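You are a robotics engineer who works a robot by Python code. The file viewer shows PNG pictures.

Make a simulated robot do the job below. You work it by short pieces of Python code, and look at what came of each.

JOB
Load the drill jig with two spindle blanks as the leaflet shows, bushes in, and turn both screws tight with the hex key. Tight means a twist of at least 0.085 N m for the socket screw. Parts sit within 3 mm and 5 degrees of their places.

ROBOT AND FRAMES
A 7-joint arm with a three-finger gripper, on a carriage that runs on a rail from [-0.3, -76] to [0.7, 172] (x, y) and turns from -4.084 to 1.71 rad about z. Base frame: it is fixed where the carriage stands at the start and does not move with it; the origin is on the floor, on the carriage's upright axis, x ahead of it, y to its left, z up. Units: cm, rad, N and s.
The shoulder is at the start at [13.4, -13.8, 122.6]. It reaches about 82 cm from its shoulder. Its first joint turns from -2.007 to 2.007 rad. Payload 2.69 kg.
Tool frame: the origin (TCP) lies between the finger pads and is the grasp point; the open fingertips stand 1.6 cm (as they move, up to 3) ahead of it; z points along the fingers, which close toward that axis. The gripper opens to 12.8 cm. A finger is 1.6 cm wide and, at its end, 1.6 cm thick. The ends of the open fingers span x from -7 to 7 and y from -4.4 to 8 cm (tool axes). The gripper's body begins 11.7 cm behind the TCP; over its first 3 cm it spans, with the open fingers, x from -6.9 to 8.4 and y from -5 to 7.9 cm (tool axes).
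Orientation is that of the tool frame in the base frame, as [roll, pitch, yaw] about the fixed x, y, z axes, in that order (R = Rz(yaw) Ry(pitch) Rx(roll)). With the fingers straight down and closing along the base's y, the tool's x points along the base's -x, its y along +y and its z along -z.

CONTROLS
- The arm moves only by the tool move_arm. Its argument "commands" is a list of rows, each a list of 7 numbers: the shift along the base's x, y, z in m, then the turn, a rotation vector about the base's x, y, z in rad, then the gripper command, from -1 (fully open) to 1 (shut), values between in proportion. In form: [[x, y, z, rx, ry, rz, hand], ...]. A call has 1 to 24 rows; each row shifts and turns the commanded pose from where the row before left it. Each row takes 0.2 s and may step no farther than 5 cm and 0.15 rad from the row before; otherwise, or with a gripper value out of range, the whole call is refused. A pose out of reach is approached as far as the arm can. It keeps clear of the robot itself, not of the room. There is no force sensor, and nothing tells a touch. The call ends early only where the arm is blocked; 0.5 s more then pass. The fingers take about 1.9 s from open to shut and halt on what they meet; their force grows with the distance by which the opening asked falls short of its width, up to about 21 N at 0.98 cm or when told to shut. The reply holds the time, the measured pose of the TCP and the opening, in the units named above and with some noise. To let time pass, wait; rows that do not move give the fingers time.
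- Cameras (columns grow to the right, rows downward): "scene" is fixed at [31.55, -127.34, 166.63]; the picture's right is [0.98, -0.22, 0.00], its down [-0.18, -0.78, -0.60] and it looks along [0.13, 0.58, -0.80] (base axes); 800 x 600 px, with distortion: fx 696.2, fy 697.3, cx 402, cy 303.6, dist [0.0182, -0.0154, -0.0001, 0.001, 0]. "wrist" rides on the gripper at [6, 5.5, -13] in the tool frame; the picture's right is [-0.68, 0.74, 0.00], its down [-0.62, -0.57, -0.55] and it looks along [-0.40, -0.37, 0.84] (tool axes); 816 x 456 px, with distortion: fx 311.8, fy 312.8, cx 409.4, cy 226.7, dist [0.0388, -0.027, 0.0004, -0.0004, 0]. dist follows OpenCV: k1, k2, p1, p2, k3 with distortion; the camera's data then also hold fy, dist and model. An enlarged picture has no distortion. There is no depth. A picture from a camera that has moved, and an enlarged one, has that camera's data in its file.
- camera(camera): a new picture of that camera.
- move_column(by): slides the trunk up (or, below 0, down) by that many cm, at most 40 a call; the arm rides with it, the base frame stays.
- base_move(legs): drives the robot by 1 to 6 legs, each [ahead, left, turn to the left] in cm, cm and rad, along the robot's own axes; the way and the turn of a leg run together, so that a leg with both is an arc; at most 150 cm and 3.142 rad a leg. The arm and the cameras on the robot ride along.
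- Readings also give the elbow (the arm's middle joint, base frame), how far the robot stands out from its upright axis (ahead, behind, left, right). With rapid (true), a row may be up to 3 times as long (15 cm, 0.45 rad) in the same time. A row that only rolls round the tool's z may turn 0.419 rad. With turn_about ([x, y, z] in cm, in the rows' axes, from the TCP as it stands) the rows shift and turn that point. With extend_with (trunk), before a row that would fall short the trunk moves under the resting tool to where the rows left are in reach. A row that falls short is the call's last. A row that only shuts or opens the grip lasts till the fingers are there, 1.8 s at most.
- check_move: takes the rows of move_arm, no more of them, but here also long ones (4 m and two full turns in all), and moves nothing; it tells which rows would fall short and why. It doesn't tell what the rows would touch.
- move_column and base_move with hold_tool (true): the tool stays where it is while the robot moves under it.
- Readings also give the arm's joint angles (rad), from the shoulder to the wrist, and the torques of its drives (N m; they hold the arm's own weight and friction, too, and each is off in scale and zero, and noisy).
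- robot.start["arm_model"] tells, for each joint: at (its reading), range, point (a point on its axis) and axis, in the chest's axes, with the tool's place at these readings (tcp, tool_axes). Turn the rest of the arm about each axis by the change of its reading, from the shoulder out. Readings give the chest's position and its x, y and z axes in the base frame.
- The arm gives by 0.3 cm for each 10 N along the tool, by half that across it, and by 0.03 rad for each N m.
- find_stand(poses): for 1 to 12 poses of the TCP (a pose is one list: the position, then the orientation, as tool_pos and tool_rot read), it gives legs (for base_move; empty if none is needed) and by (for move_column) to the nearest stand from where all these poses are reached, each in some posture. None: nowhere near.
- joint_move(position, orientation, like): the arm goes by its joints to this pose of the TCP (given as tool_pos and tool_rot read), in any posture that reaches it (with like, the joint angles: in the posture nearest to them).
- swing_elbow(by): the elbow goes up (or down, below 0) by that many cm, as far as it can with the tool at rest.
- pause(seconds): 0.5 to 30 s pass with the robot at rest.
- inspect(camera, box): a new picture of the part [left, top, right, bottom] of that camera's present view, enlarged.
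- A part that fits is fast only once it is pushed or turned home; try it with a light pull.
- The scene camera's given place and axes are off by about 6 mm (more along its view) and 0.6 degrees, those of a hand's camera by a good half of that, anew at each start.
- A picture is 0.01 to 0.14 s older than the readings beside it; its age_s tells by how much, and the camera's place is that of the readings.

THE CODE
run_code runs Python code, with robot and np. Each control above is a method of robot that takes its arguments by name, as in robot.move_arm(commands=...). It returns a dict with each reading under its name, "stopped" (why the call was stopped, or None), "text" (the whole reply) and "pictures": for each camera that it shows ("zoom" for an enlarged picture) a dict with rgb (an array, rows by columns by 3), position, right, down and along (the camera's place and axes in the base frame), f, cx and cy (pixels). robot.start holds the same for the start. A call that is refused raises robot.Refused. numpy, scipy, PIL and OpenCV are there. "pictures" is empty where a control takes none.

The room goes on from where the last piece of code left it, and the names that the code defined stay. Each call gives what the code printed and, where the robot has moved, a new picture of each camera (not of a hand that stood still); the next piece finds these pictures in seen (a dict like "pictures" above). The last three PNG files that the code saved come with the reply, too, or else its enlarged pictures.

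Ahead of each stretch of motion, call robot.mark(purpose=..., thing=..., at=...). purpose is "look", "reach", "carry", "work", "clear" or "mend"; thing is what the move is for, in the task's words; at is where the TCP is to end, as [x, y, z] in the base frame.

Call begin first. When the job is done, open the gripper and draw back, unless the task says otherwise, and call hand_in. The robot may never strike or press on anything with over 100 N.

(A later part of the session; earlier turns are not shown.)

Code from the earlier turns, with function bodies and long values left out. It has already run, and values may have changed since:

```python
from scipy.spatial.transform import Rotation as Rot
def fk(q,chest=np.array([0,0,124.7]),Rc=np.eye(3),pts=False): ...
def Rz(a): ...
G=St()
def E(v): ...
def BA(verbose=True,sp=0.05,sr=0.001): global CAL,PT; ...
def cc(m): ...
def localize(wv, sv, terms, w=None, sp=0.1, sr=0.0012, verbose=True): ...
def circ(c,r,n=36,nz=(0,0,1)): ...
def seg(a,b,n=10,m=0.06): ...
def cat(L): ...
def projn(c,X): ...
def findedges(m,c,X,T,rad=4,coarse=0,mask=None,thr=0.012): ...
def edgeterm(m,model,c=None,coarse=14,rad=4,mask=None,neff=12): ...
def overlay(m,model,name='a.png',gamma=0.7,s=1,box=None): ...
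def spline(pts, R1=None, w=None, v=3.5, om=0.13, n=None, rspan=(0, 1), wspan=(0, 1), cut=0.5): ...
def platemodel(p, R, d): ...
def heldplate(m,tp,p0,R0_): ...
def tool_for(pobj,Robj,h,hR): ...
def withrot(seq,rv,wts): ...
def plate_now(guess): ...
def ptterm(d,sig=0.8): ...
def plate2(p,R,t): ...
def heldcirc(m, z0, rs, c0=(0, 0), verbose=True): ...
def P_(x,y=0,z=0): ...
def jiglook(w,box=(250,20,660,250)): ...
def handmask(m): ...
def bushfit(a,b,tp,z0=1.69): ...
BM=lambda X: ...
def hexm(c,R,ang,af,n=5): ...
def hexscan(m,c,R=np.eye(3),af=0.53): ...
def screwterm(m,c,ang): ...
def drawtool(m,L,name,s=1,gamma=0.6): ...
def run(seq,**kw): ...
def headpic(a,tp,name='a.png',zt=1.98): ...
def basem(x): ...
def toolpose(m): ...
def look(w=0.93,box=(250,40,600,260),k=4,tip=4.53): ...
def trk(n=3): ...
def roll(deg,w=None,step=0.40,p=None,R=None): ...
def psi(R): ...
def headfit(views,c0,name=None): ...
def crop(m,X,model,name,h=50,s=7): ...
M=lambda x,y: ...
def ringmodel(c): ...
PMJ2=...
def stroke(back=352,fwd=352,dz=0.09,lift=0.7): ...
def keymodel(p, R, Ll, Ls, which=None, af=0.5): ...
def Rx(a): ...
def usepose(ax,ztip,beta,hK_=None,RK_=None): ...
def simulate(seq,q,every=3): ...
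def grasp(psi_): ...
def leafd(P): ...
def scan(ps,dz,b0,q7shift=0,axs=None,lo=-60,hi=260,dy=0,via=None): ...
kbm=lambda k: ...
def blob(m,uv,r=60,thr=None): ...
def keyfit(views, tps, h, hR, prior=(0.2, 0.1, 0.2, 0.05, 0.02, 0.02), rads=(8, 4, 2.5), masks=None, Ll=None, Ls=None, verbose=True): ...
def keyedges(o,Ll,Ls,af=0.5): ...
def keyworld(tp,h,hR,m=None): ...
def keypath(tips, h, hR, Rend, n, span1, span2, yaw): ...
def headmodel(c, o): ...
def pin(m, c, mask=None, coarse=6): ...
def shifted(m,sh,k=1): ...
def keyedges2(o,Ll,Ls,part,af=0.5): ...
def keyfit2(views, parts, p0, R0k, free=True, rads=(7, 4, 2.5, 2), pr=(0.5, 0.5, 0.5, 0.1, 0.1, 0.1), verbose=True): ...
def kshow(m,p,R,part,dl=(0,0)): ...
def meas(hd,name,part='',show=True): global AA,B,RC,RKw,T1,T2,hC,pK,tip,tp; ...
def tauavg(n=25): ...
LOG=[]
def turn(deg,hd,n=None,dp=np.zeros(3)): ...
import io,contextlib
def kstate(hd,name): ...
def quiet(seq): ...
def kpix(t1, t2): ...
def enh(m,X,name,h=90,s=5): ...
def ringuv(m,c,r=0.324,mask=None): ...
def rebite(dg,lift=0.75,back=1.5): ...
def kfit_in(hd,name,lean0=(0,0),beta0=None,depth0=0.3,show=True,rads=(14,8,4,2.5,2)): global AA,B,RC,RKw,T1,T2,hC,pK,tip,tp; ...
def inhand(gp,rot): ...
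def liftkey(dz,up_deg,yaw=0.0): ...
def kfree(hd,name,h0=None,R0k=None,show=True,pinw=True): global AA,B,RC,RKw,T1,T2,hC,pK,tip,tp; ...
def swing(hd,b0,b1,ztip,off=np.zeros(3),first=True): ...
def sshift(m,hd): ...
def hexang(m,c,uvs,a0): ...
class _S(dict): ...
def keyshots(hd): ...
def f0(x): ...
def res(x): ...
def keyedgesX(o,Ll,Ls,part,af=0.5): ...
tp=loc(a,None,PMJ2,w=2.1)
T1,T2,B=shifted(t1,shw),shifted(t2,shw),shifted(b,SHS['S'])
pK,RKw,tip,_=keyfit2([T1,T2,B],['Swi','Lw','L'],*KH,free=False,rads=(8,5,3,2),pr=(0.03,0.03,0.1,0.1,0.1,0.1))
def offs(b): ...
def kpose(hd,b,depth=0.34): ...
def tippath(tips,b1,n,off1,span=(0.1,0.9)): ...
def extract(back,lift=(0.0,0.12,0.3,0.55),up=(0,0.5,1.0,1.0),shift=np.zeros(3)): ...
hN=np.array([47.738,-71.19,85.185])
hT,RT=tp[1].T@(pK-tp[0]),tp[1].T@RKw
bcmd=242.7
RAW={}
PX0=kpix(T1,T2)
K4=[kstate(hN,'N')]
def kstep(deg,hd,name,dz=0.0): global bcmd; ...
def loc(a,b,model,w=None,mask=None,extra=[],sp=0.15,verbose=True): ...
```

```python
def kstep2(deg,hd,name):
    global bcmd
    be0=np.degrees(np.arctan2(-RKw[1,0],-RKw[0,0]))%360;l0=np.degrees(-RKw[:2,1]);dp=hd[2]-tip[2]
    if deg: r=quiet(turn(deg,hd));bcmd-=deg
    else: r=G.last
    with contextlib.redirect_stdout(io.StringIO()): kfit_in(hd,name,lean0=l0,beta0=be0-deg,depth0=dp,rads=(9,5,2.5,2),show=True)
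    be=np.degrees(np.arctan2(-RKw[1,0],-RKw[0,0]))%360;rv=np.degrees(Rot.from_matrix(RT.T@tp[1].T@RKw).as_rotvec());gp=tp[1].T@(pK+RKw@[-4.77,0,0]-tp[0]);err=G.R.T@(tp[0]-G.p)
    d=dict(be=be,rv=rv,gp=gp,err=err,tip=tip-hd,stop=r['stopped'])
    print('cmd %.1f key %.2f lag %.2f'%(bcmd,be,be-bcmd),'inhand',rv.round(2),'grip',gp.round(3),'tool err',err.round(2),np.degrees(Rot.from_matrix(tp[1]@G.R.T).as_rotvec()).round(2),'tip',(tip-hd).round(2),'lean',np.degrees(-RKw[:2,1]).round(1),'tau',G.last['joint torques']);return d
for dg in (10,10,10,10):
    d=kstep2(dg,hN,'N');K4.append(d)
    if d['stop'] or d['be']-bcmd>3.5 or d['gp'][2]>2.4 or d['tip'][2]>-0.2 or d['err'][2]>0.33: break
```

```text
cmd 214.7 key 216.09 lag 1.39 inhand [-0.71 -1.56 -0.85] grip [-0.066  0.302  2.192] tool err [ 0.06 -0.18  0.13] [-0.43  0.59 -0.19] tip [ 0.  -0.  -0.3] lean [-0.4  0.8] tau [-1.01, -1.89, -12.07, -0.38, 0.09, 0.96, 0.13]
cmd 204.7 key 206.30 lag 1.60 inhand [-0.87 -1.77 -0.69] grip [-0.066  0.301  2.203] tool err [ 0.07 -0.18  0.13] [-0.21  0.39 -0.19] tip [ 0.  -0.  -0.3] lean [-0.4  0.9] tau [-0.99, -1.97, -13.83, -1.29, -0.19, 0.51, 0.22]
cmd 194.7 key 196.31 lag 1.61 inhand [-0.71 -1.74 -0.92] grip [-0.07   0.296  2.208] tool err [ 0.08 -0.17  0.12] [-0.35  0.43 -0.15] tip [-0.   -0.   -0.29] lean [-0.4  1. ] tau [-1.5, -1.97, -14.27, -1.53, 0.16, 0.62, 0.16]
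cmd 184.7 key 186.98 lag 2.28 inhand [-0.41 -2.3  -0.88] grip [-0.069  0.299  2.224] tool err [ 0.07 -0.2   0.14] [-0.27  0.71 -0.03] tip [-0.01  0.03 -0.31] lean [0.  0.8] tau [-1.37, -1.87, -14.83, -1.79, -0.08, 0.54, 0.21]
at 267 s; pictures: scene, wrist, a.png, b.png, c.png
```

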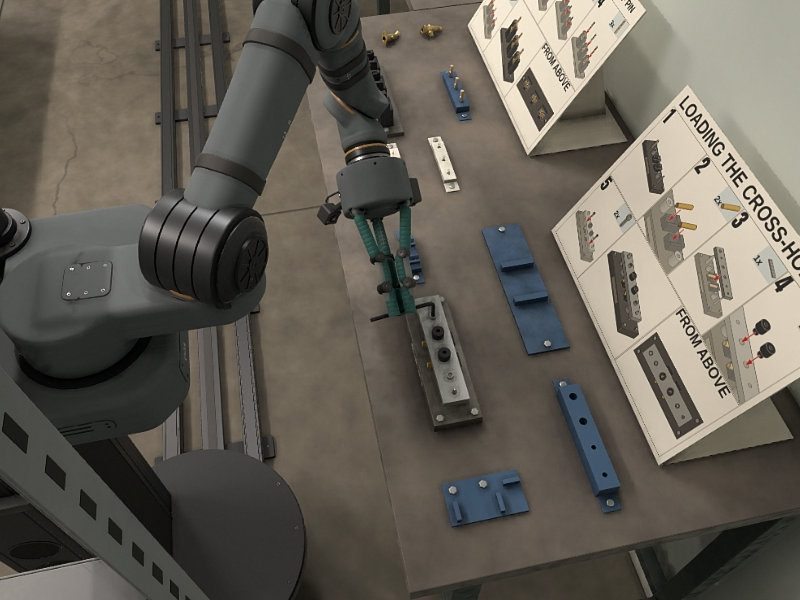

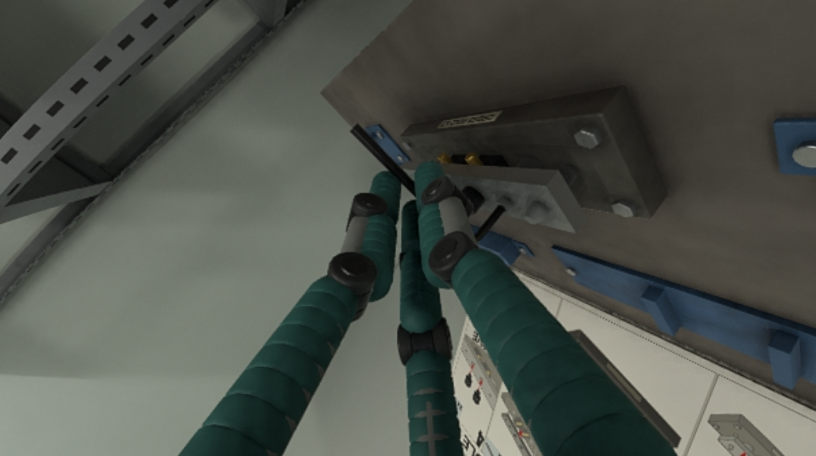

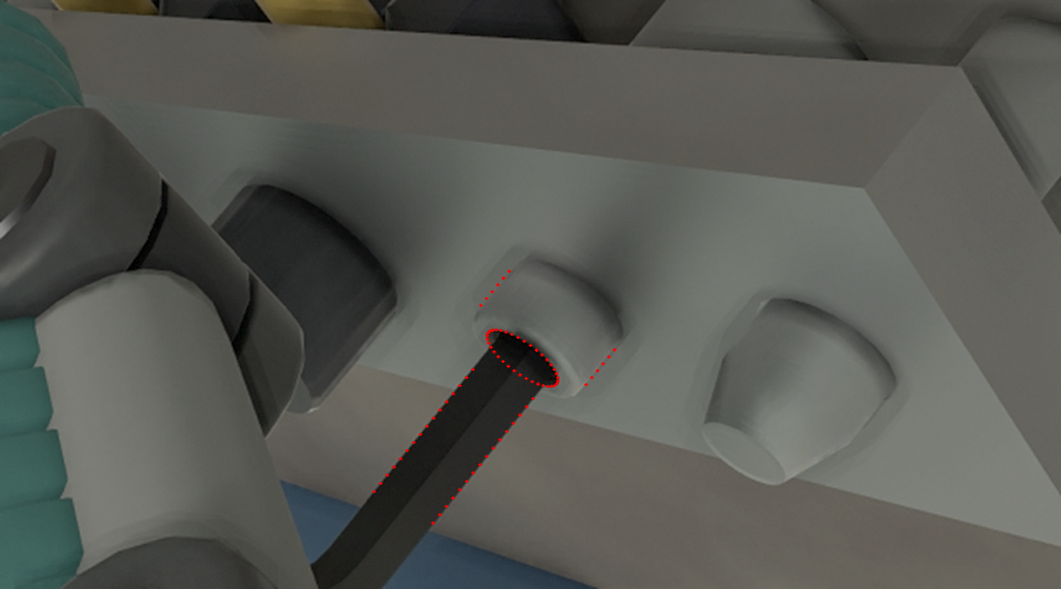

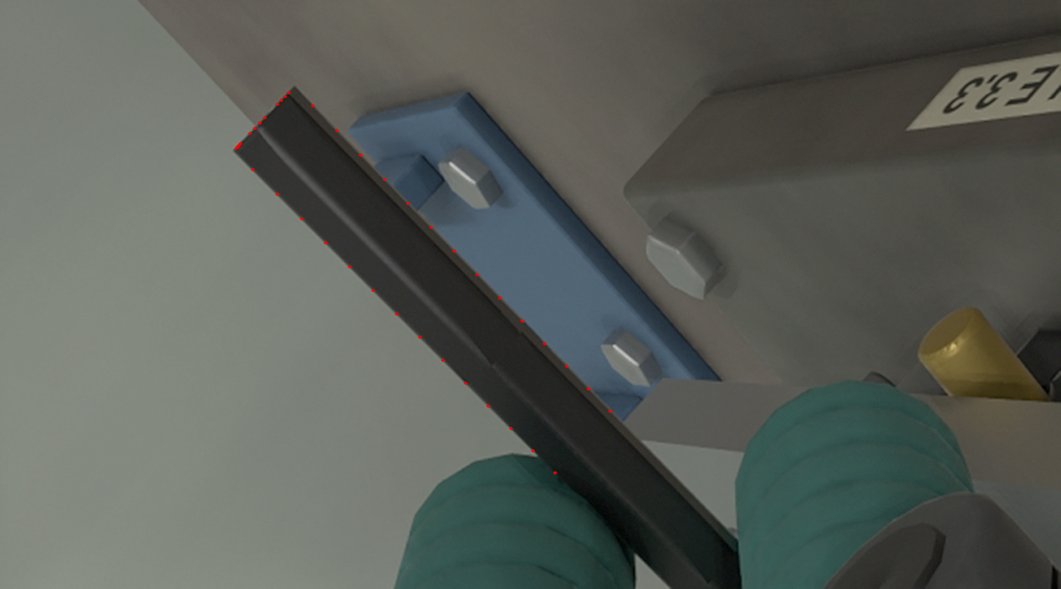

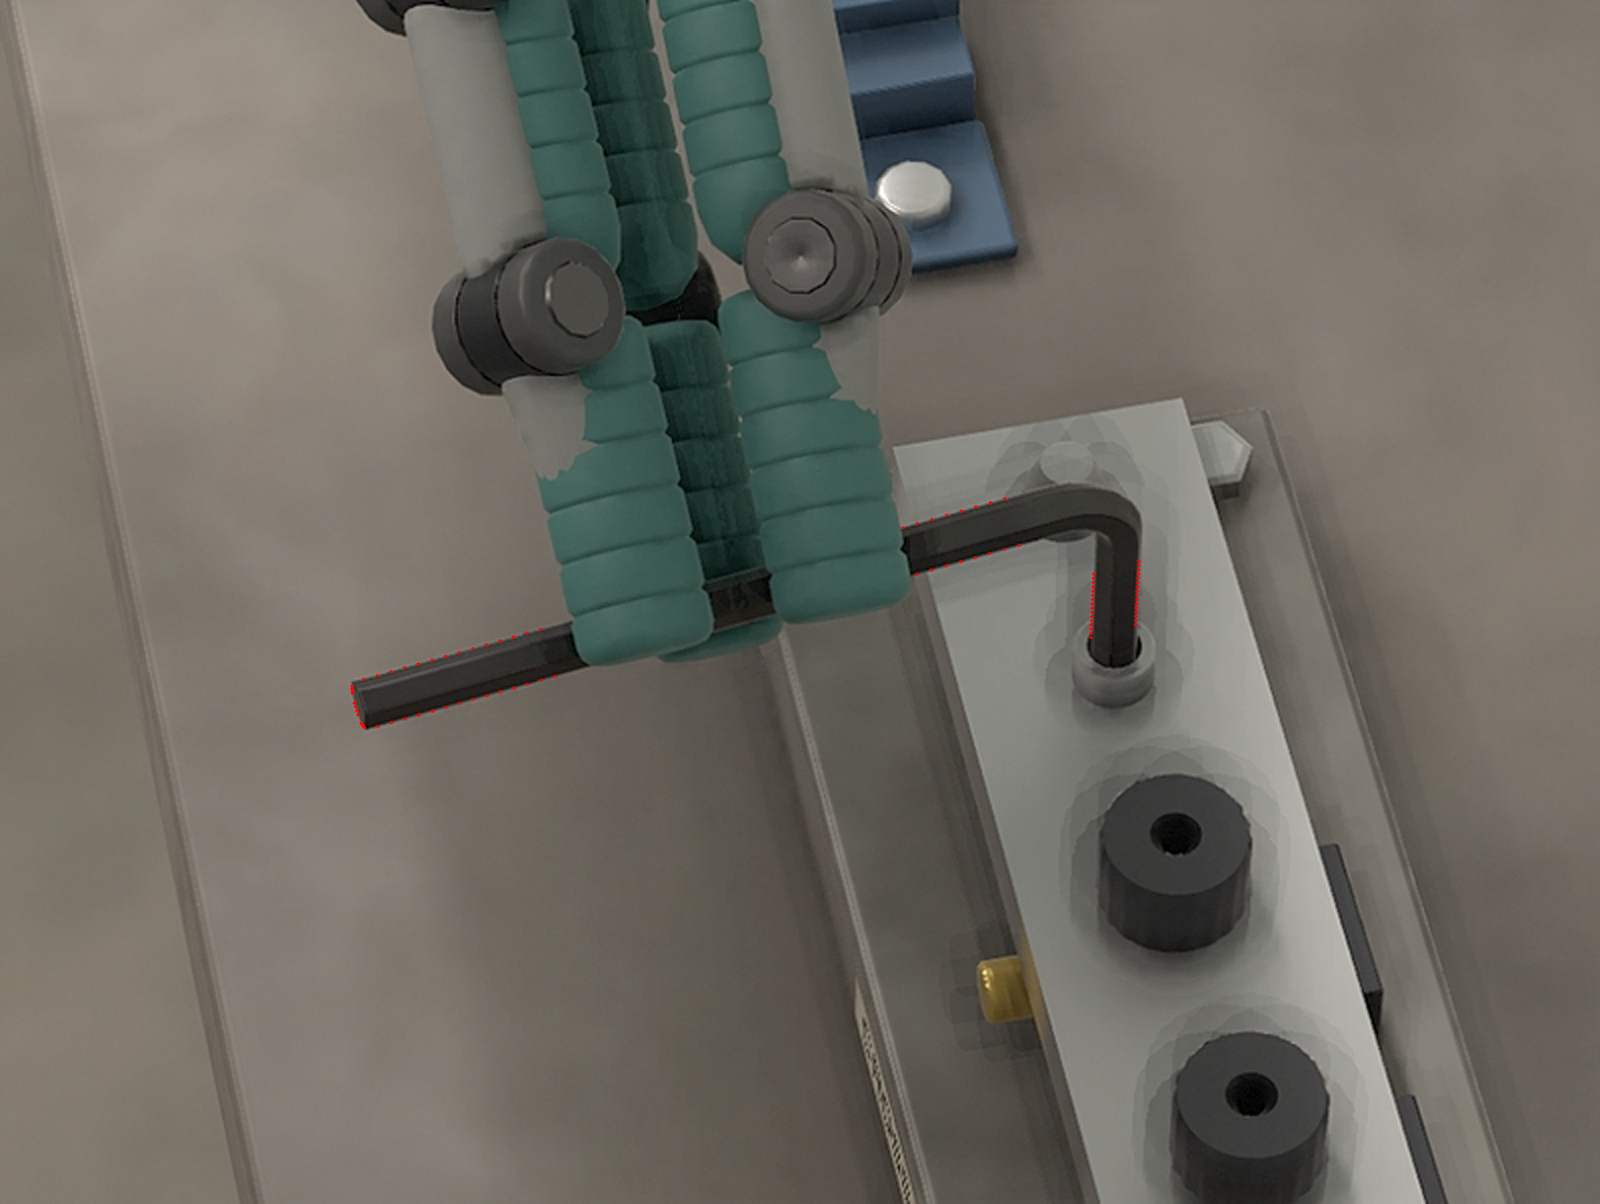

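```python
for dg in (10,10,10):
    d=kstep2(dg,hN,'N');K4.append(d)
    if d['stop'] or d['be']-bcmd>3.8 or d['gp'][2]>2.4 or d['tip'][2]>-0.2 or d['err'][2]>0.33: break
```

```text
cmd 174.7 key 177.07 lag 2.37 inhand [-0.25 -2.34 -0.9 ] grip [-0.066  0.296  2.224] tool err [ 0.09 -0.21  0.14] [-0.12  0.65  0.01] tip [-0.01  0.04 -0.29] lean [0.  0.6] tau [-1.75, -1.52, -15.73, -2.49, 0.0, 0.68, 0.24]
cmd 164.7 key 167.82 lag 3.12 inhand [-0.59 -2.76 -1.12] grip [-0.108  0.281  2.276] tool err [ 0.11 -0.24  0.15] [0.08 0.85 0.34] tip [ 0.    0.02 -0.28] lean [0.2 0.9] tau [-1.75, -1.89, -17.01, -3.16, -0.11, 0.0, 0.17]
cmd 154.7 key 157.94 lag 3.24 inhand [-0.64 -3.24 -1.  ] grip [-0.103  0.3    2.253] tool err [ 0.1  -0.22  0.16] [-0.05  0.97 -0.03] tip [-0.    0.03 -0.32] lean [0.6 1.1] tau [-1.74, -1.69, -17.48, -3.61, -0.13, 0.03, 0.27]
at 269 s; pictures: scene, wrist, a.png, b.png, c.png
```

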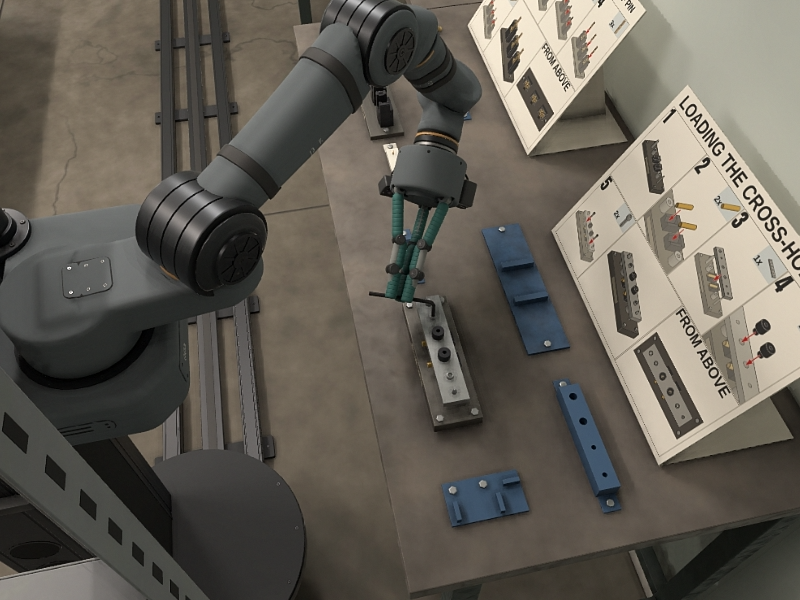

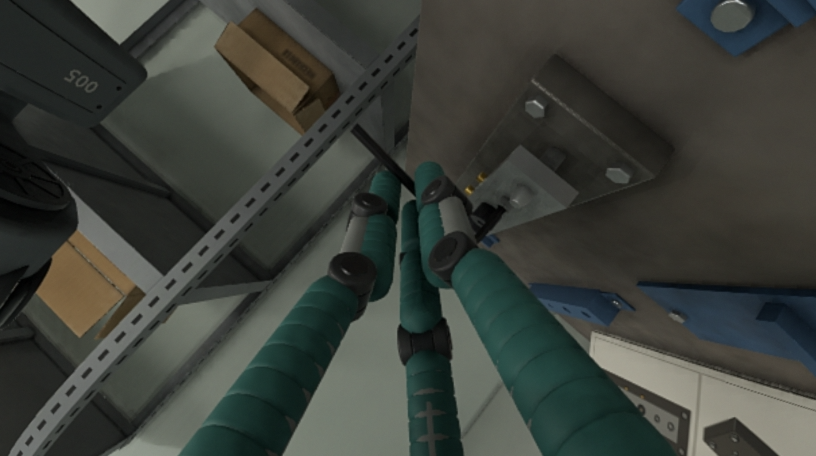

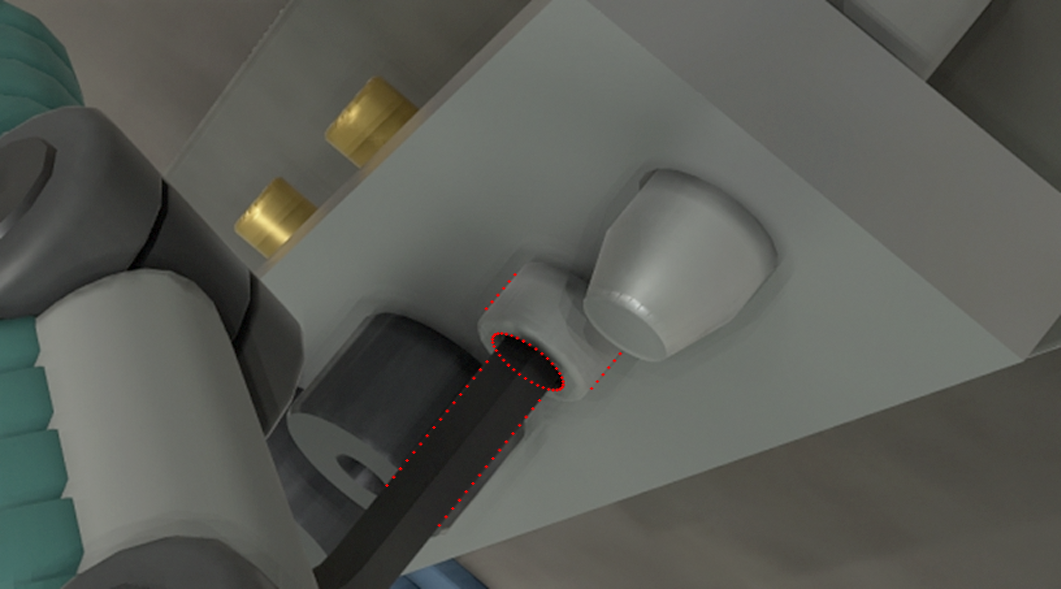

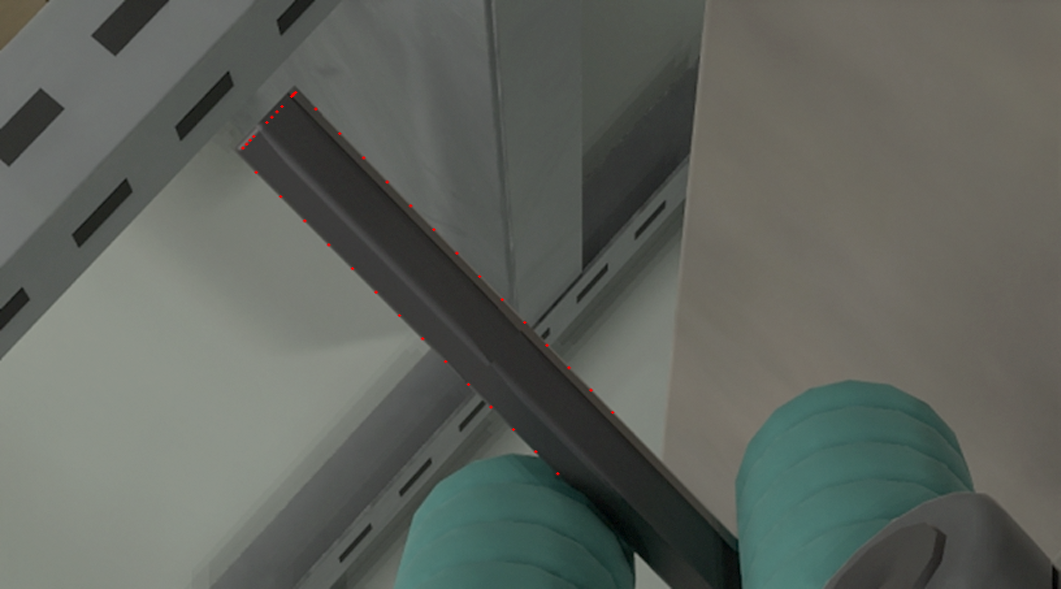

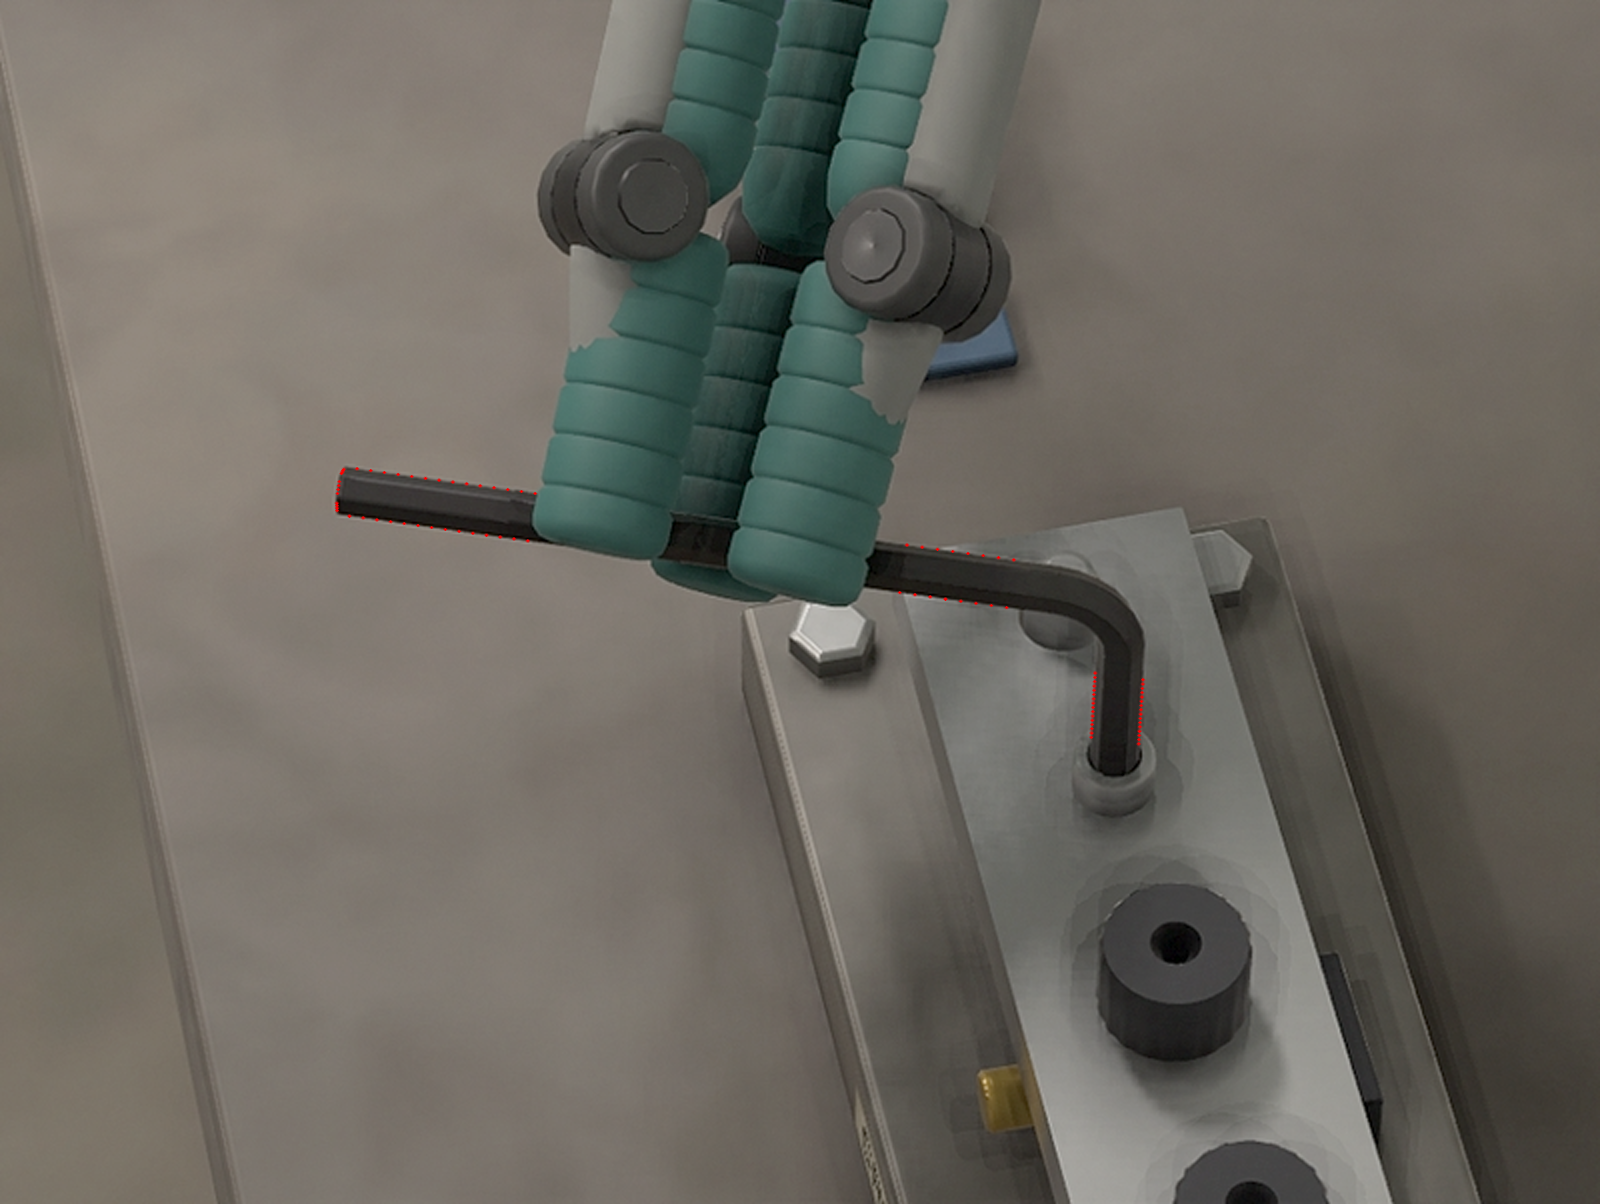

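```python
def jac(q,X,chest):
    p0,R0_=fk(q,chest);loc_=R0_.T@(X-p0);J=np.zeros((6,7))
    for i in range(7):
        dq=q.copy();dq[i]+=1e-4;p,R=fk(dq,chest);J[:3,i]=(p+R@loc_-X)/1e-4/100;J[3:,i]=Rot.from_matrix(R@R0_.T).as_rotvec()/1e-4
    return J
rd=[d for d in LOG if 'joint torques' in d];print(len(rd))
def near(t0,t1): return [(d['time_s'],np.array(d['joint angles']),np.array(d['joint torques'])) for d in rd if t0<=d['time_s']<=t1]
free=near(249,255.5);load=near(263.5,270)
for t,q,tau in free+load: print(t,q.round(2),tau)
ch=np.array([-0.3,-75.7,111.6]);sig=np.array([0.3,0.3,0.45,0.35,0.17,0.17,0.04])
def betaof(q): R=fk(q,ch)[1]@RT;return np.degrees(np.arctan2(-R[1,0],-R[0,0]))%360
bf=np.array([betaof(q) for t,q,tau in free]);TF=np.array([tau for t,q,tau in free]);co=[np.polyfit(bf,TF[:,i],2 if i in(2,3) else 1) for i in range(7)]
A=[];y=[]
for t,q,tau in load[-4:]:
    b=betaof(q);u=np.radians(b);Rb=Rz(u);J=jac(q,hN-[0,0,0.15],ch);Jl=np.r_[Rb.T@J[:3],Rb.T@J[3:]]
    A.append(-Jl.T/sig[:,None]);y.append((tau-np.array([np.polyval(c,b) for c in co]))/sig)
A=np.vstack(A);y=np.concatenate(y);pri=np.diag(1/np.array([5,5,5,0.03,0.03,1.0]))
Cv=np.linalg.inv(A.T@A+pri.T@pri);w_=Cv@A.T@y;print('wrench on key (radial,tangential,up N; moments N m)',w_.round(3),'+-',np.sqrt(np.diag(Cv)).round(3),'resid',np.std(y-A@w_).round(2))
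```

```text
67
249.6 [ 0.59 -1.82  0.96  1.94 -1.2   1.4   0.94] [ -0.79  -0.83 -13.44  -0.35   0.25   1.18  -0.07]
250.7 [ 0.42 -1.52  1.02  1.69 -1.06  1.63  0.79] [ -0.79  -1.52 -15.01  -1.08   0.23   1.34  -0.06]
251.9 [ 0.25 -1.18  1.11  1.45 -1.02  1.88  0.67] [ -0.88  -1.43 -15.97  -1.45  -0.03   0.83   0.03]
252.8 [ 0.14 -0.92  1.18  1.28 -1.01  2.05  0.61] [ -0.43  -1.5  -16.6   -1.83   0.29   1.22   0.02]
253.8 [ 0.03 -0.65  1.24  1.11 -1.04  2.24  0.54] [ -1.1   -1.88 -17.37  -2.31   0.58   1.     0.01]
254.5 [-0.06 -0.46  1.3   0.98 -1.09  2.39  0.48] [ -0.91  -1.43 -18.3   -2.49   0.3    0.75   0.03]
255.4 [-0.13 -0.28  1.34  0.86 -1.14  2.54  0.41] [ -0.87  -1.74 -17.89  -2.65   0.62   0.99   0.08]
264.1 [ 0.29 -1.61  0.87  2.37 -1.35  1.15  1.32] [ -0.73  -1.43 -12.29   0.04   0.24   1.1    0.15]
264.9 [ 0.2  -1.44  0.88  2.24 -1.21  1.22  1.18] [ -1.01  -1.89 -12.07  -0.38   0.09   0.96   0.13]
265.6 [ 0.14 -1.3   0.9   2.12 -1.12  1.32  1.07] [ -0.99  -1.97 -13.83  -1.29  -0.19   0.51   0.22]
266.3 [ 0.08 -1.14  0.93  1.98 -1.05  1.43  0.97] [ -1.5   -1.97 -14.27  -1.53   0.16   0.62   0.16]
267.0 [ 0.02 -1.    0.97  1.84 -1.01  1.55  0.88] [ -1.37  -1.87 -14.83  -1.79  -0.08   0.54   0.21]
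267.8 [-0.02 -0.85  1.02  1.7  -0.99  1.68  0.8 ] [ -1.75  -1.52 -15.73  -2.49   0.     0.68   0.24]
268.5 [-0.07 -0.71  1.07  1.55 -0.98  1.82  0.73] [ -1.75  -1.89 -17.01  -3.16  -0.11   0.     0.17]
269.3 [-0.12 -0.56  1.13  1.4  -0.99  1.97  0.66] [ -1.74  -1.69 -17.48  -3.61  -0.13   0.03   0.27]
wrench on key (radial,tangential,up N; moments N m) [ 2.282  2.879  0.734 -0.017 -0.053  0.364] +- [0.245 0.299 0.446 0.03  0.028 0.059] resid 1.45
at 269 s; pictures: none, as the robot has not moved
```

```python
RT=E(np.radians([0,-3.0,0]))@RT;hT=np.array([-0.08,0.30,2.23])-RT@[-4.77,0,0]
hc_=np.array([-0.06,0.21,2.29])-RT@[-4.77,0,0]
p,R=usepose(hN,hN[2]-0.29,np.radians(163.0),hc_,RT);print(p-G.p,np.degrees(Rot.from_matrix(R@G.R.T).as_rotvec()))
robot.mark(purpose='clear',thing='hex key out of the second socket screw',at=[float(v) for v in p+[0,0,0.55]])
r=run([(p,R,0.0)]);bcmd=163.0
kfit_in(hN,'N',lean0=(0,0),beta0=163,depth0=0.29,rads=(9,5,2.5,2));print(G.R.T@(tp[0]-G.p))
```

```text
[-0.466 -0.558  0.083] [0.618 1.169 5.725]
t 269.9 pos [ 43.83 -68.03  89.56] cmd [ 43.845 -68.075  89.58 ] drot [ 0.006  0.002 -0.001] w 1.21 stopped None
  q [-0.086 -0.641  1.08   1.489 -0.972  1.876  0.681] tau [ -0.89  -0.31 -15.23  -1.74  -0.14   0.98   0.02] elbow [41.65, -56.36, 122.05] chest [-0.26, -75.75, 111.6]
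tool [ 43.851 -68.035  89.717] rot vs cmd [ 0.006  0.003 -0.   ] cmd [ 43.845 -68.075  89.58 ] score 108 162
  head shift px [-0.52  1.41] n 34 med 0.23
tip [ 47.744 -71.189  84.933] lean(top x,y) deg [0.85 1.85] beta 163.65 dL,dS [-0.  0.] med 0.32 [31, 39, 71]
tip-head [ 0.006  0.001 -0.252] grip point in tool [-0.096  0.278  2.306] was [-0.08  0.3   2.23] turn (key axes) deg [-2.29 -0.66  0.03]
[ 0.015 -0.096 -0.104]
at 270 s; pictures: scene, wrist, a.png, b.png, c.png
```

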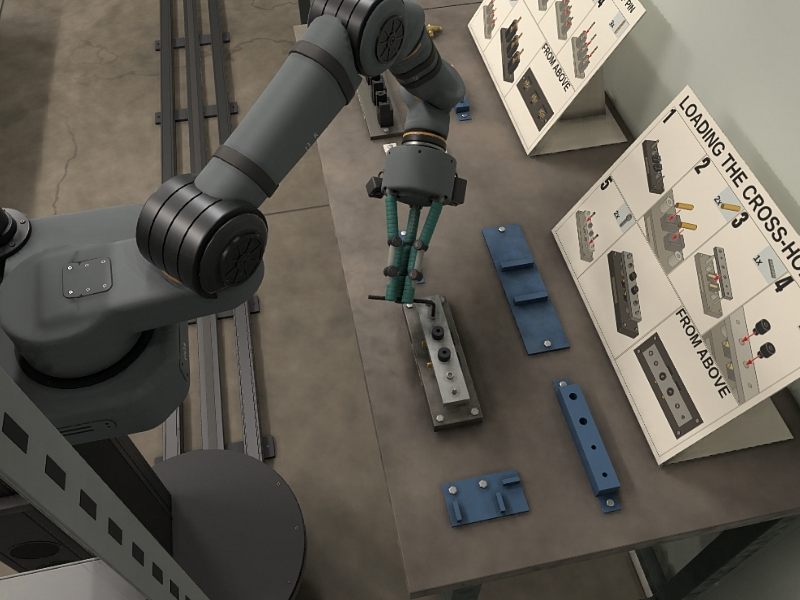

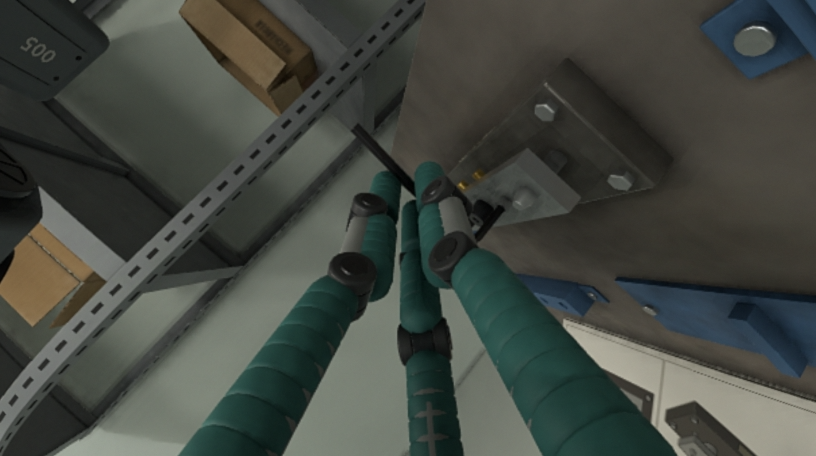

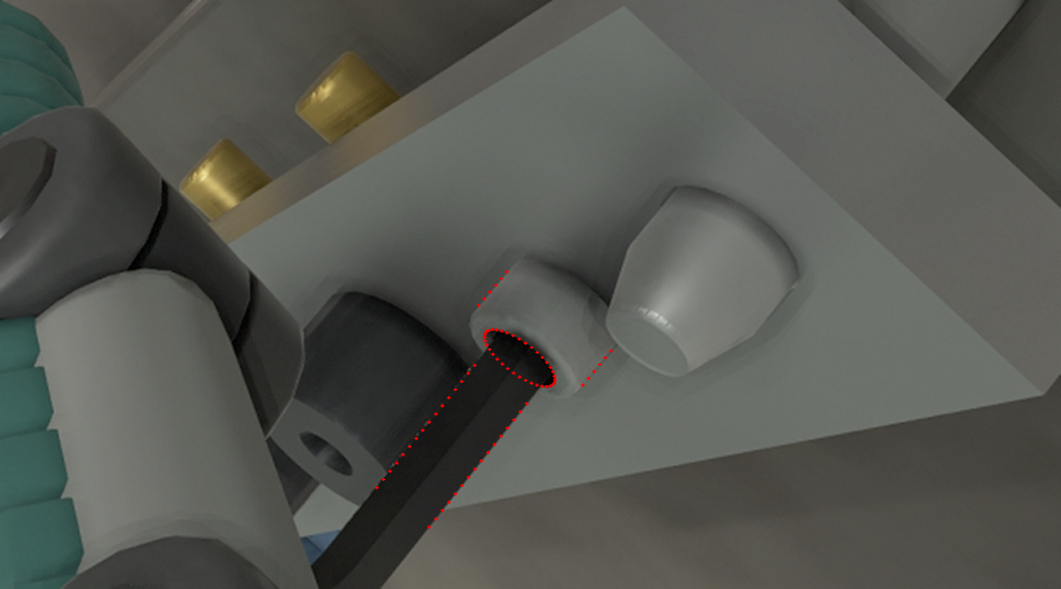

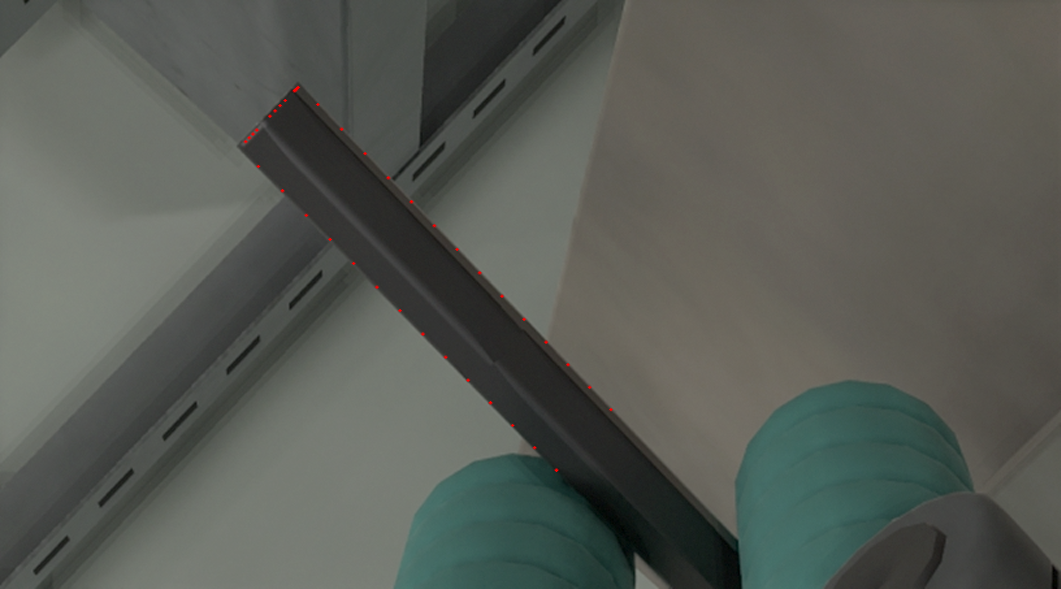

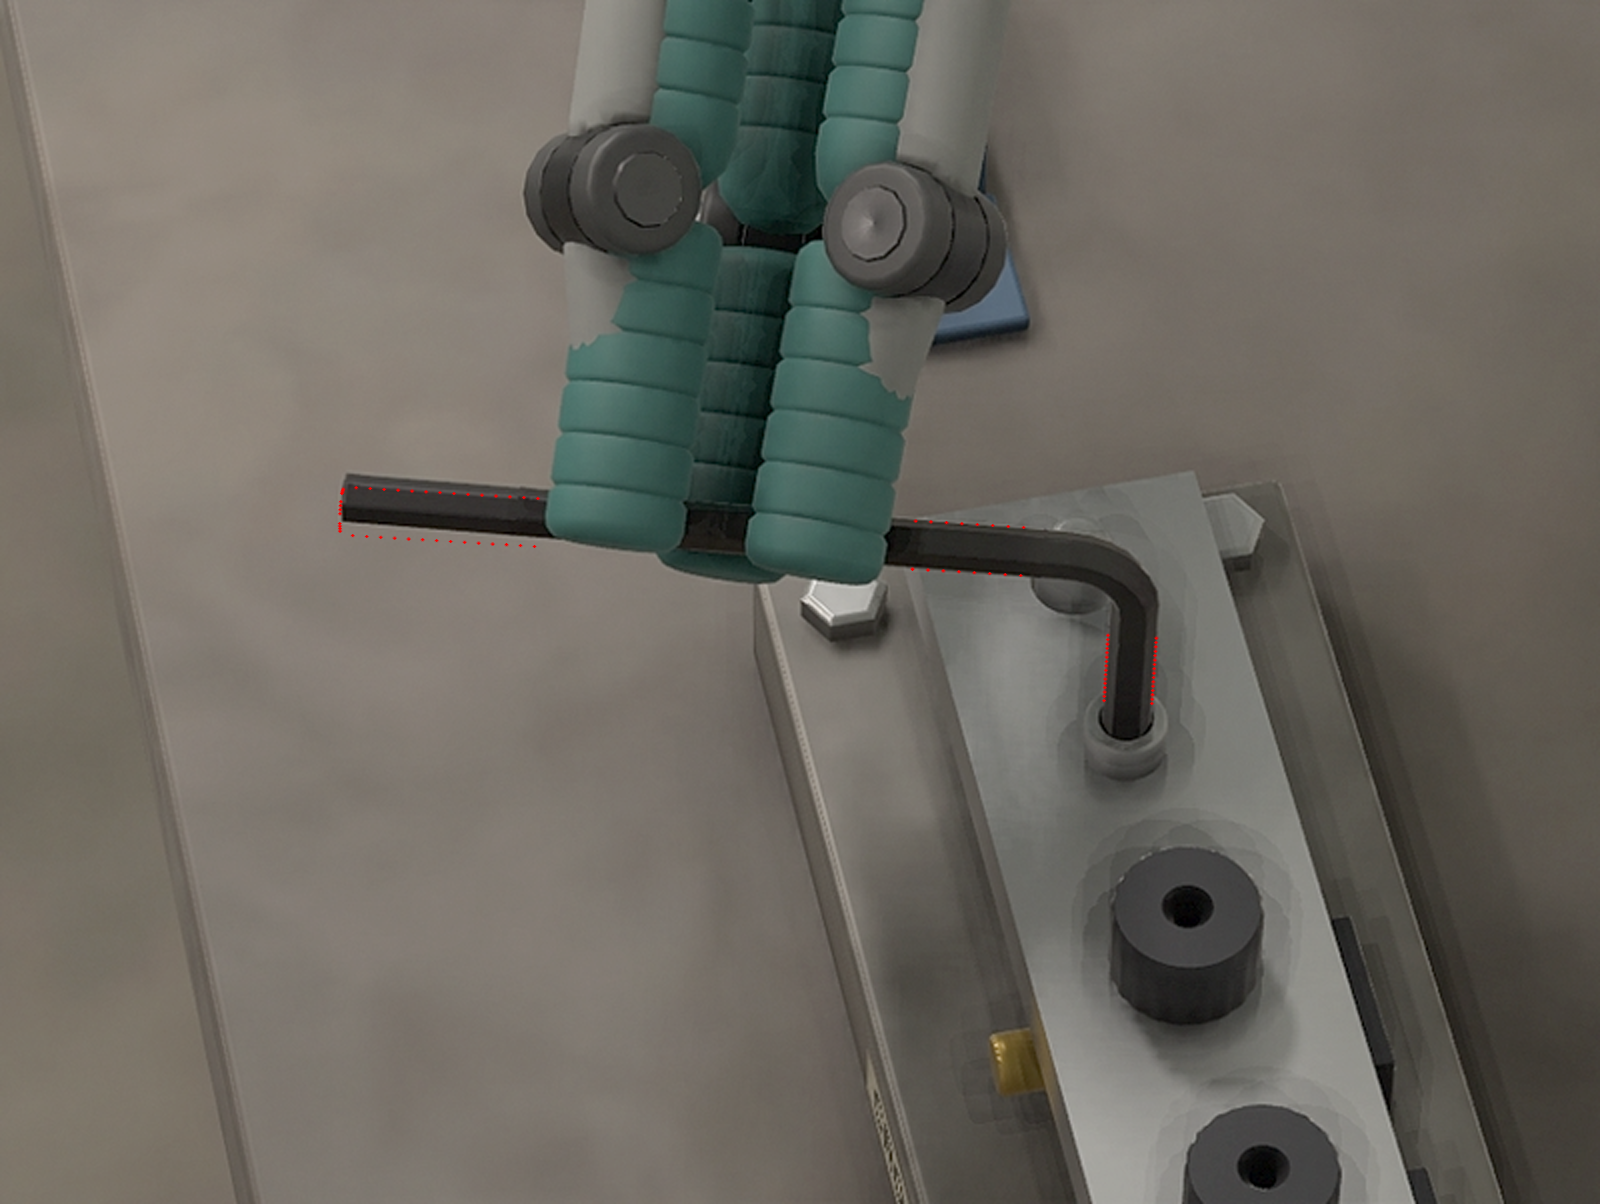

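```python
kfit_in(hN,'N',lean0=(0.5,1.2),beta0=162,depth0=0.27,rads=(7,4,2.5,2));print(G.R.T@(tp[0]-G.p))
```

```text
tool [ 43.849 -68.037  89.715] rot vs cmd [ 0.006  0.002 -0.   ] cmd [ 43.845 -68.075  89.58 ] score 109 161
  head shift px [-0.62  1.37] n 33 med 0.05
tip [ 47.741 -71.176  84.919] lean(top x,y) deg [0.98 0.99] beta 162.43 dL,dS [0. 0.] med 0.14 [30, 33, 88]
tip-head [ 0.003  0.014 -0.266] grip point in tool [-0.106  0.301  2.238] was [-0.08  0.3   2.23] turn (key axes) deg [-1.51  0.56  0.4 ]
[ 0.016 -0.096 -0.101]
at 270 s; pictures: a.png, b.png, c.png
```

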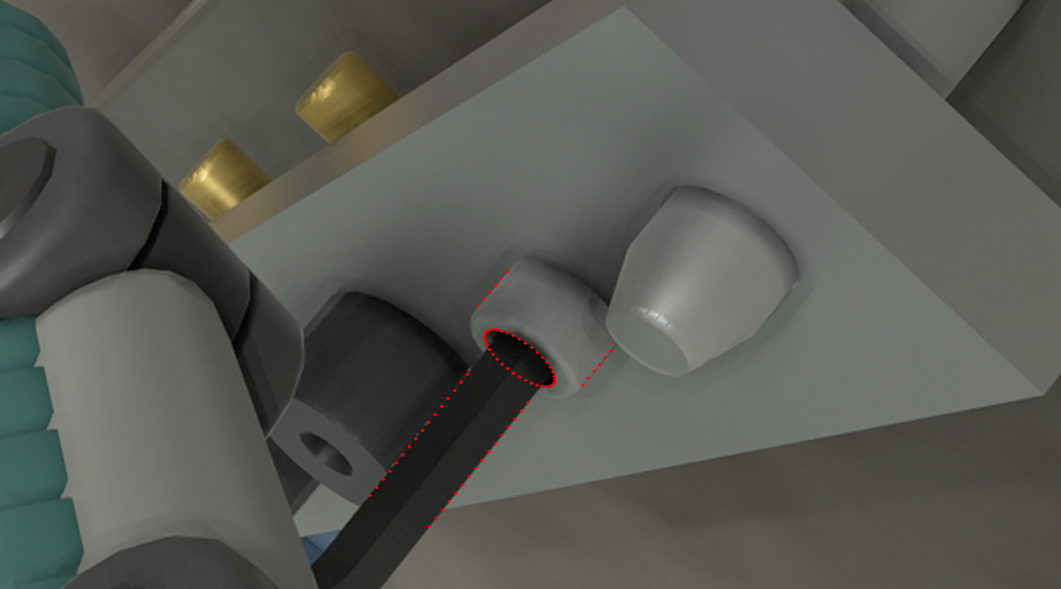

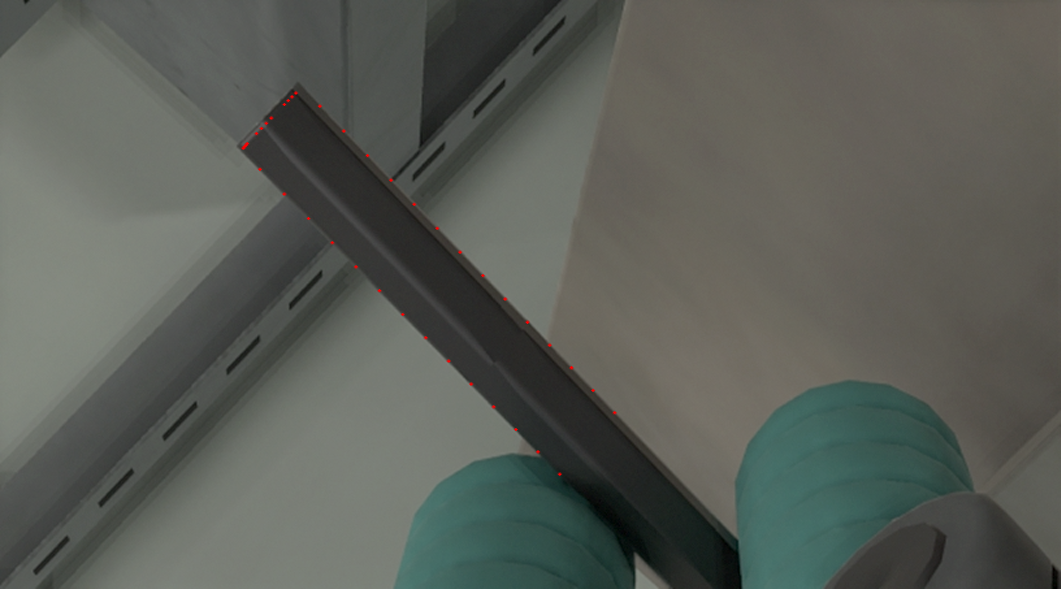

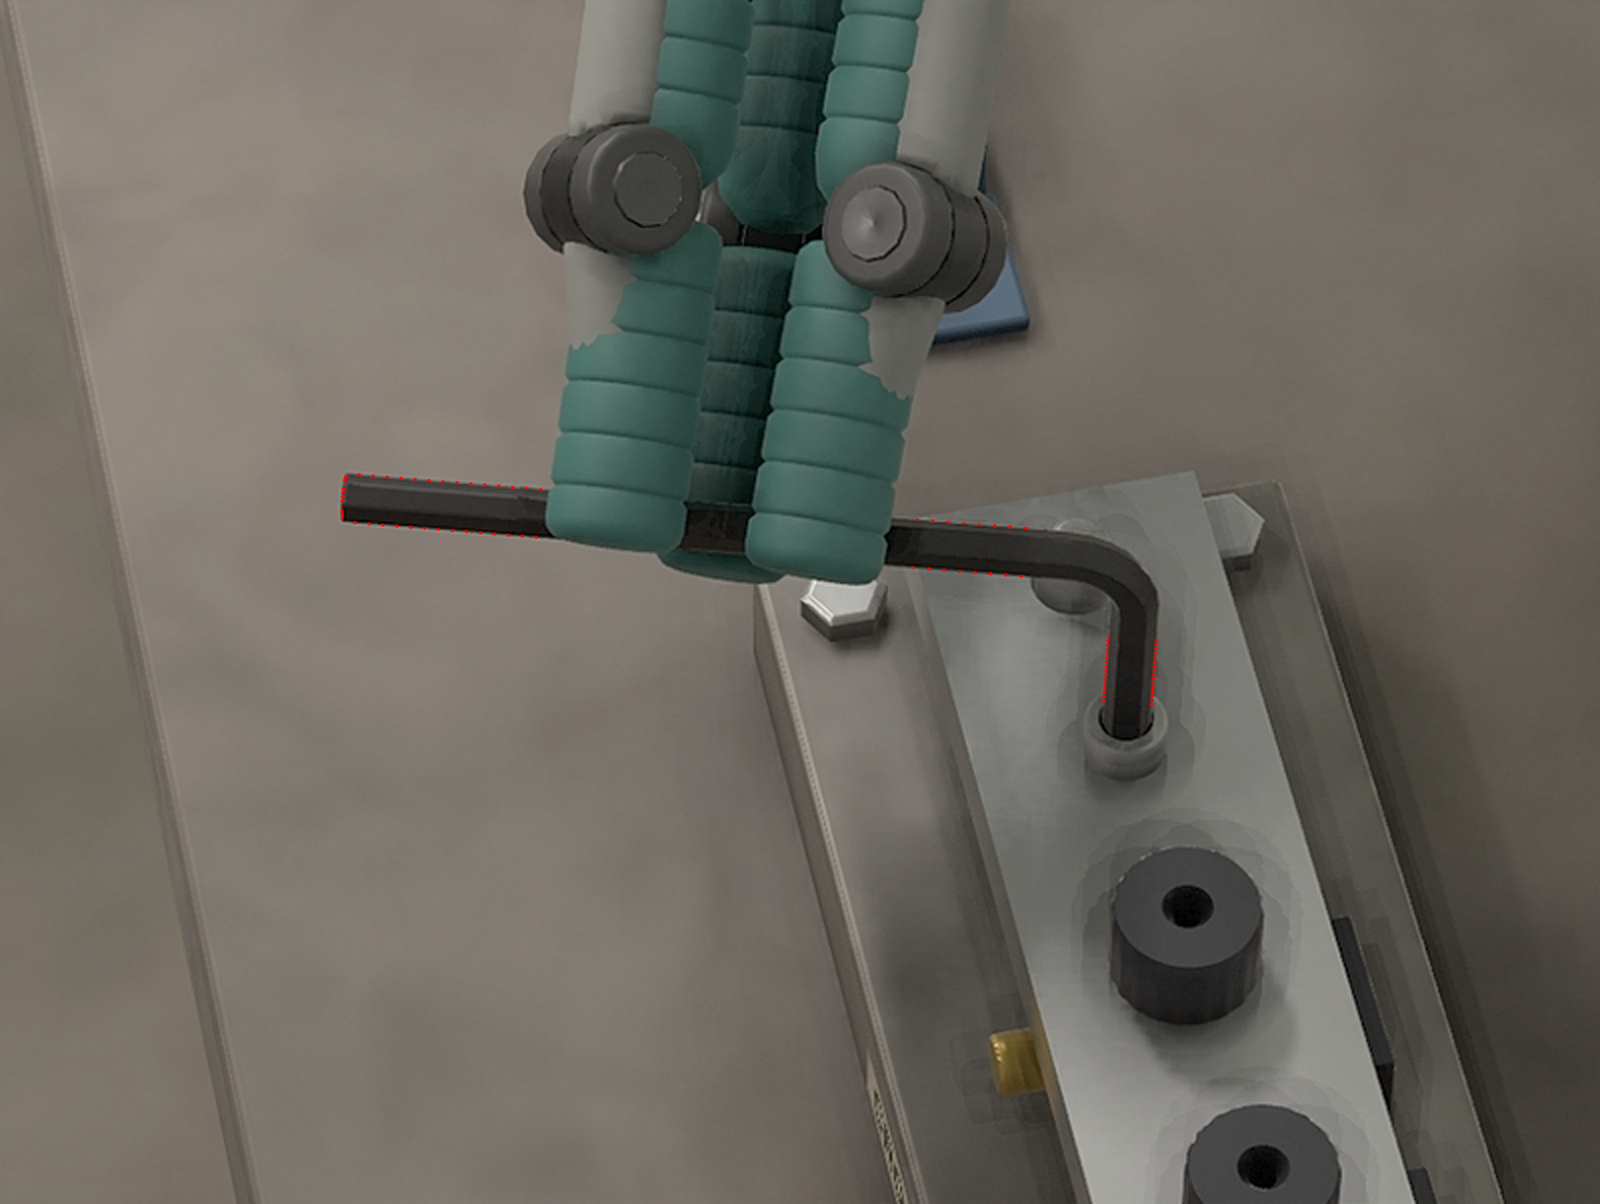

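```python
be=np.radians(162.4+90)
sq=extract(0.0,lift=(0.12,0.3,0.55),up=(0.5,1.0,1.0),shift=0.07*np.array([np.cos(be),np.sin(be),0]))
r=run(sq)
RT=E(np.radians([0,0.6,0]))@RT;hT=np.array([-0.1,0.30,2.24])-RT@[-4.77,0,0]
kfree(hN,'N')
```

```text
t 270.8 pos [ 43.86 -68.11  90.19] cmd [ 43.747 -68.117  90.131] drot [ 0.007 -0.002  0.001] w 1.21 stopped None
  q [-0.08  -0.654  1.059  1.508 -0.977  1.874  0.702] tau [ -0.48  -0.94 -14.84  -1.05   0.02   1.26  -0.01] elbow [41.44, -56.61, 122.62] chest [-0.28, -75.75, 111.6]
tool [ 43.804 -68.107  90.286] rot vs cmd [ 0.005 -0.     0.001] cmd [ 43.747 -68.117  90.131] score 138 197
  head shift px [-0.46  1.54] n 42 med 0.01
tip [ 47.823 -71.172  85.578] lean(top x,y) deg [-0.74 -0.8 ] beta 162.35 dL,dS [0. 0.] med 0.14 [46, 32, 103]
tip-head [0.085 0.018 0.393] grip point in tool [-0.109  0.296  2.249] turn from first grip (tool axes) deg [-0.63 -3.98 -0.02]
at 271 s; pictures: scene, wrist, a.png, b.png, c.png
```

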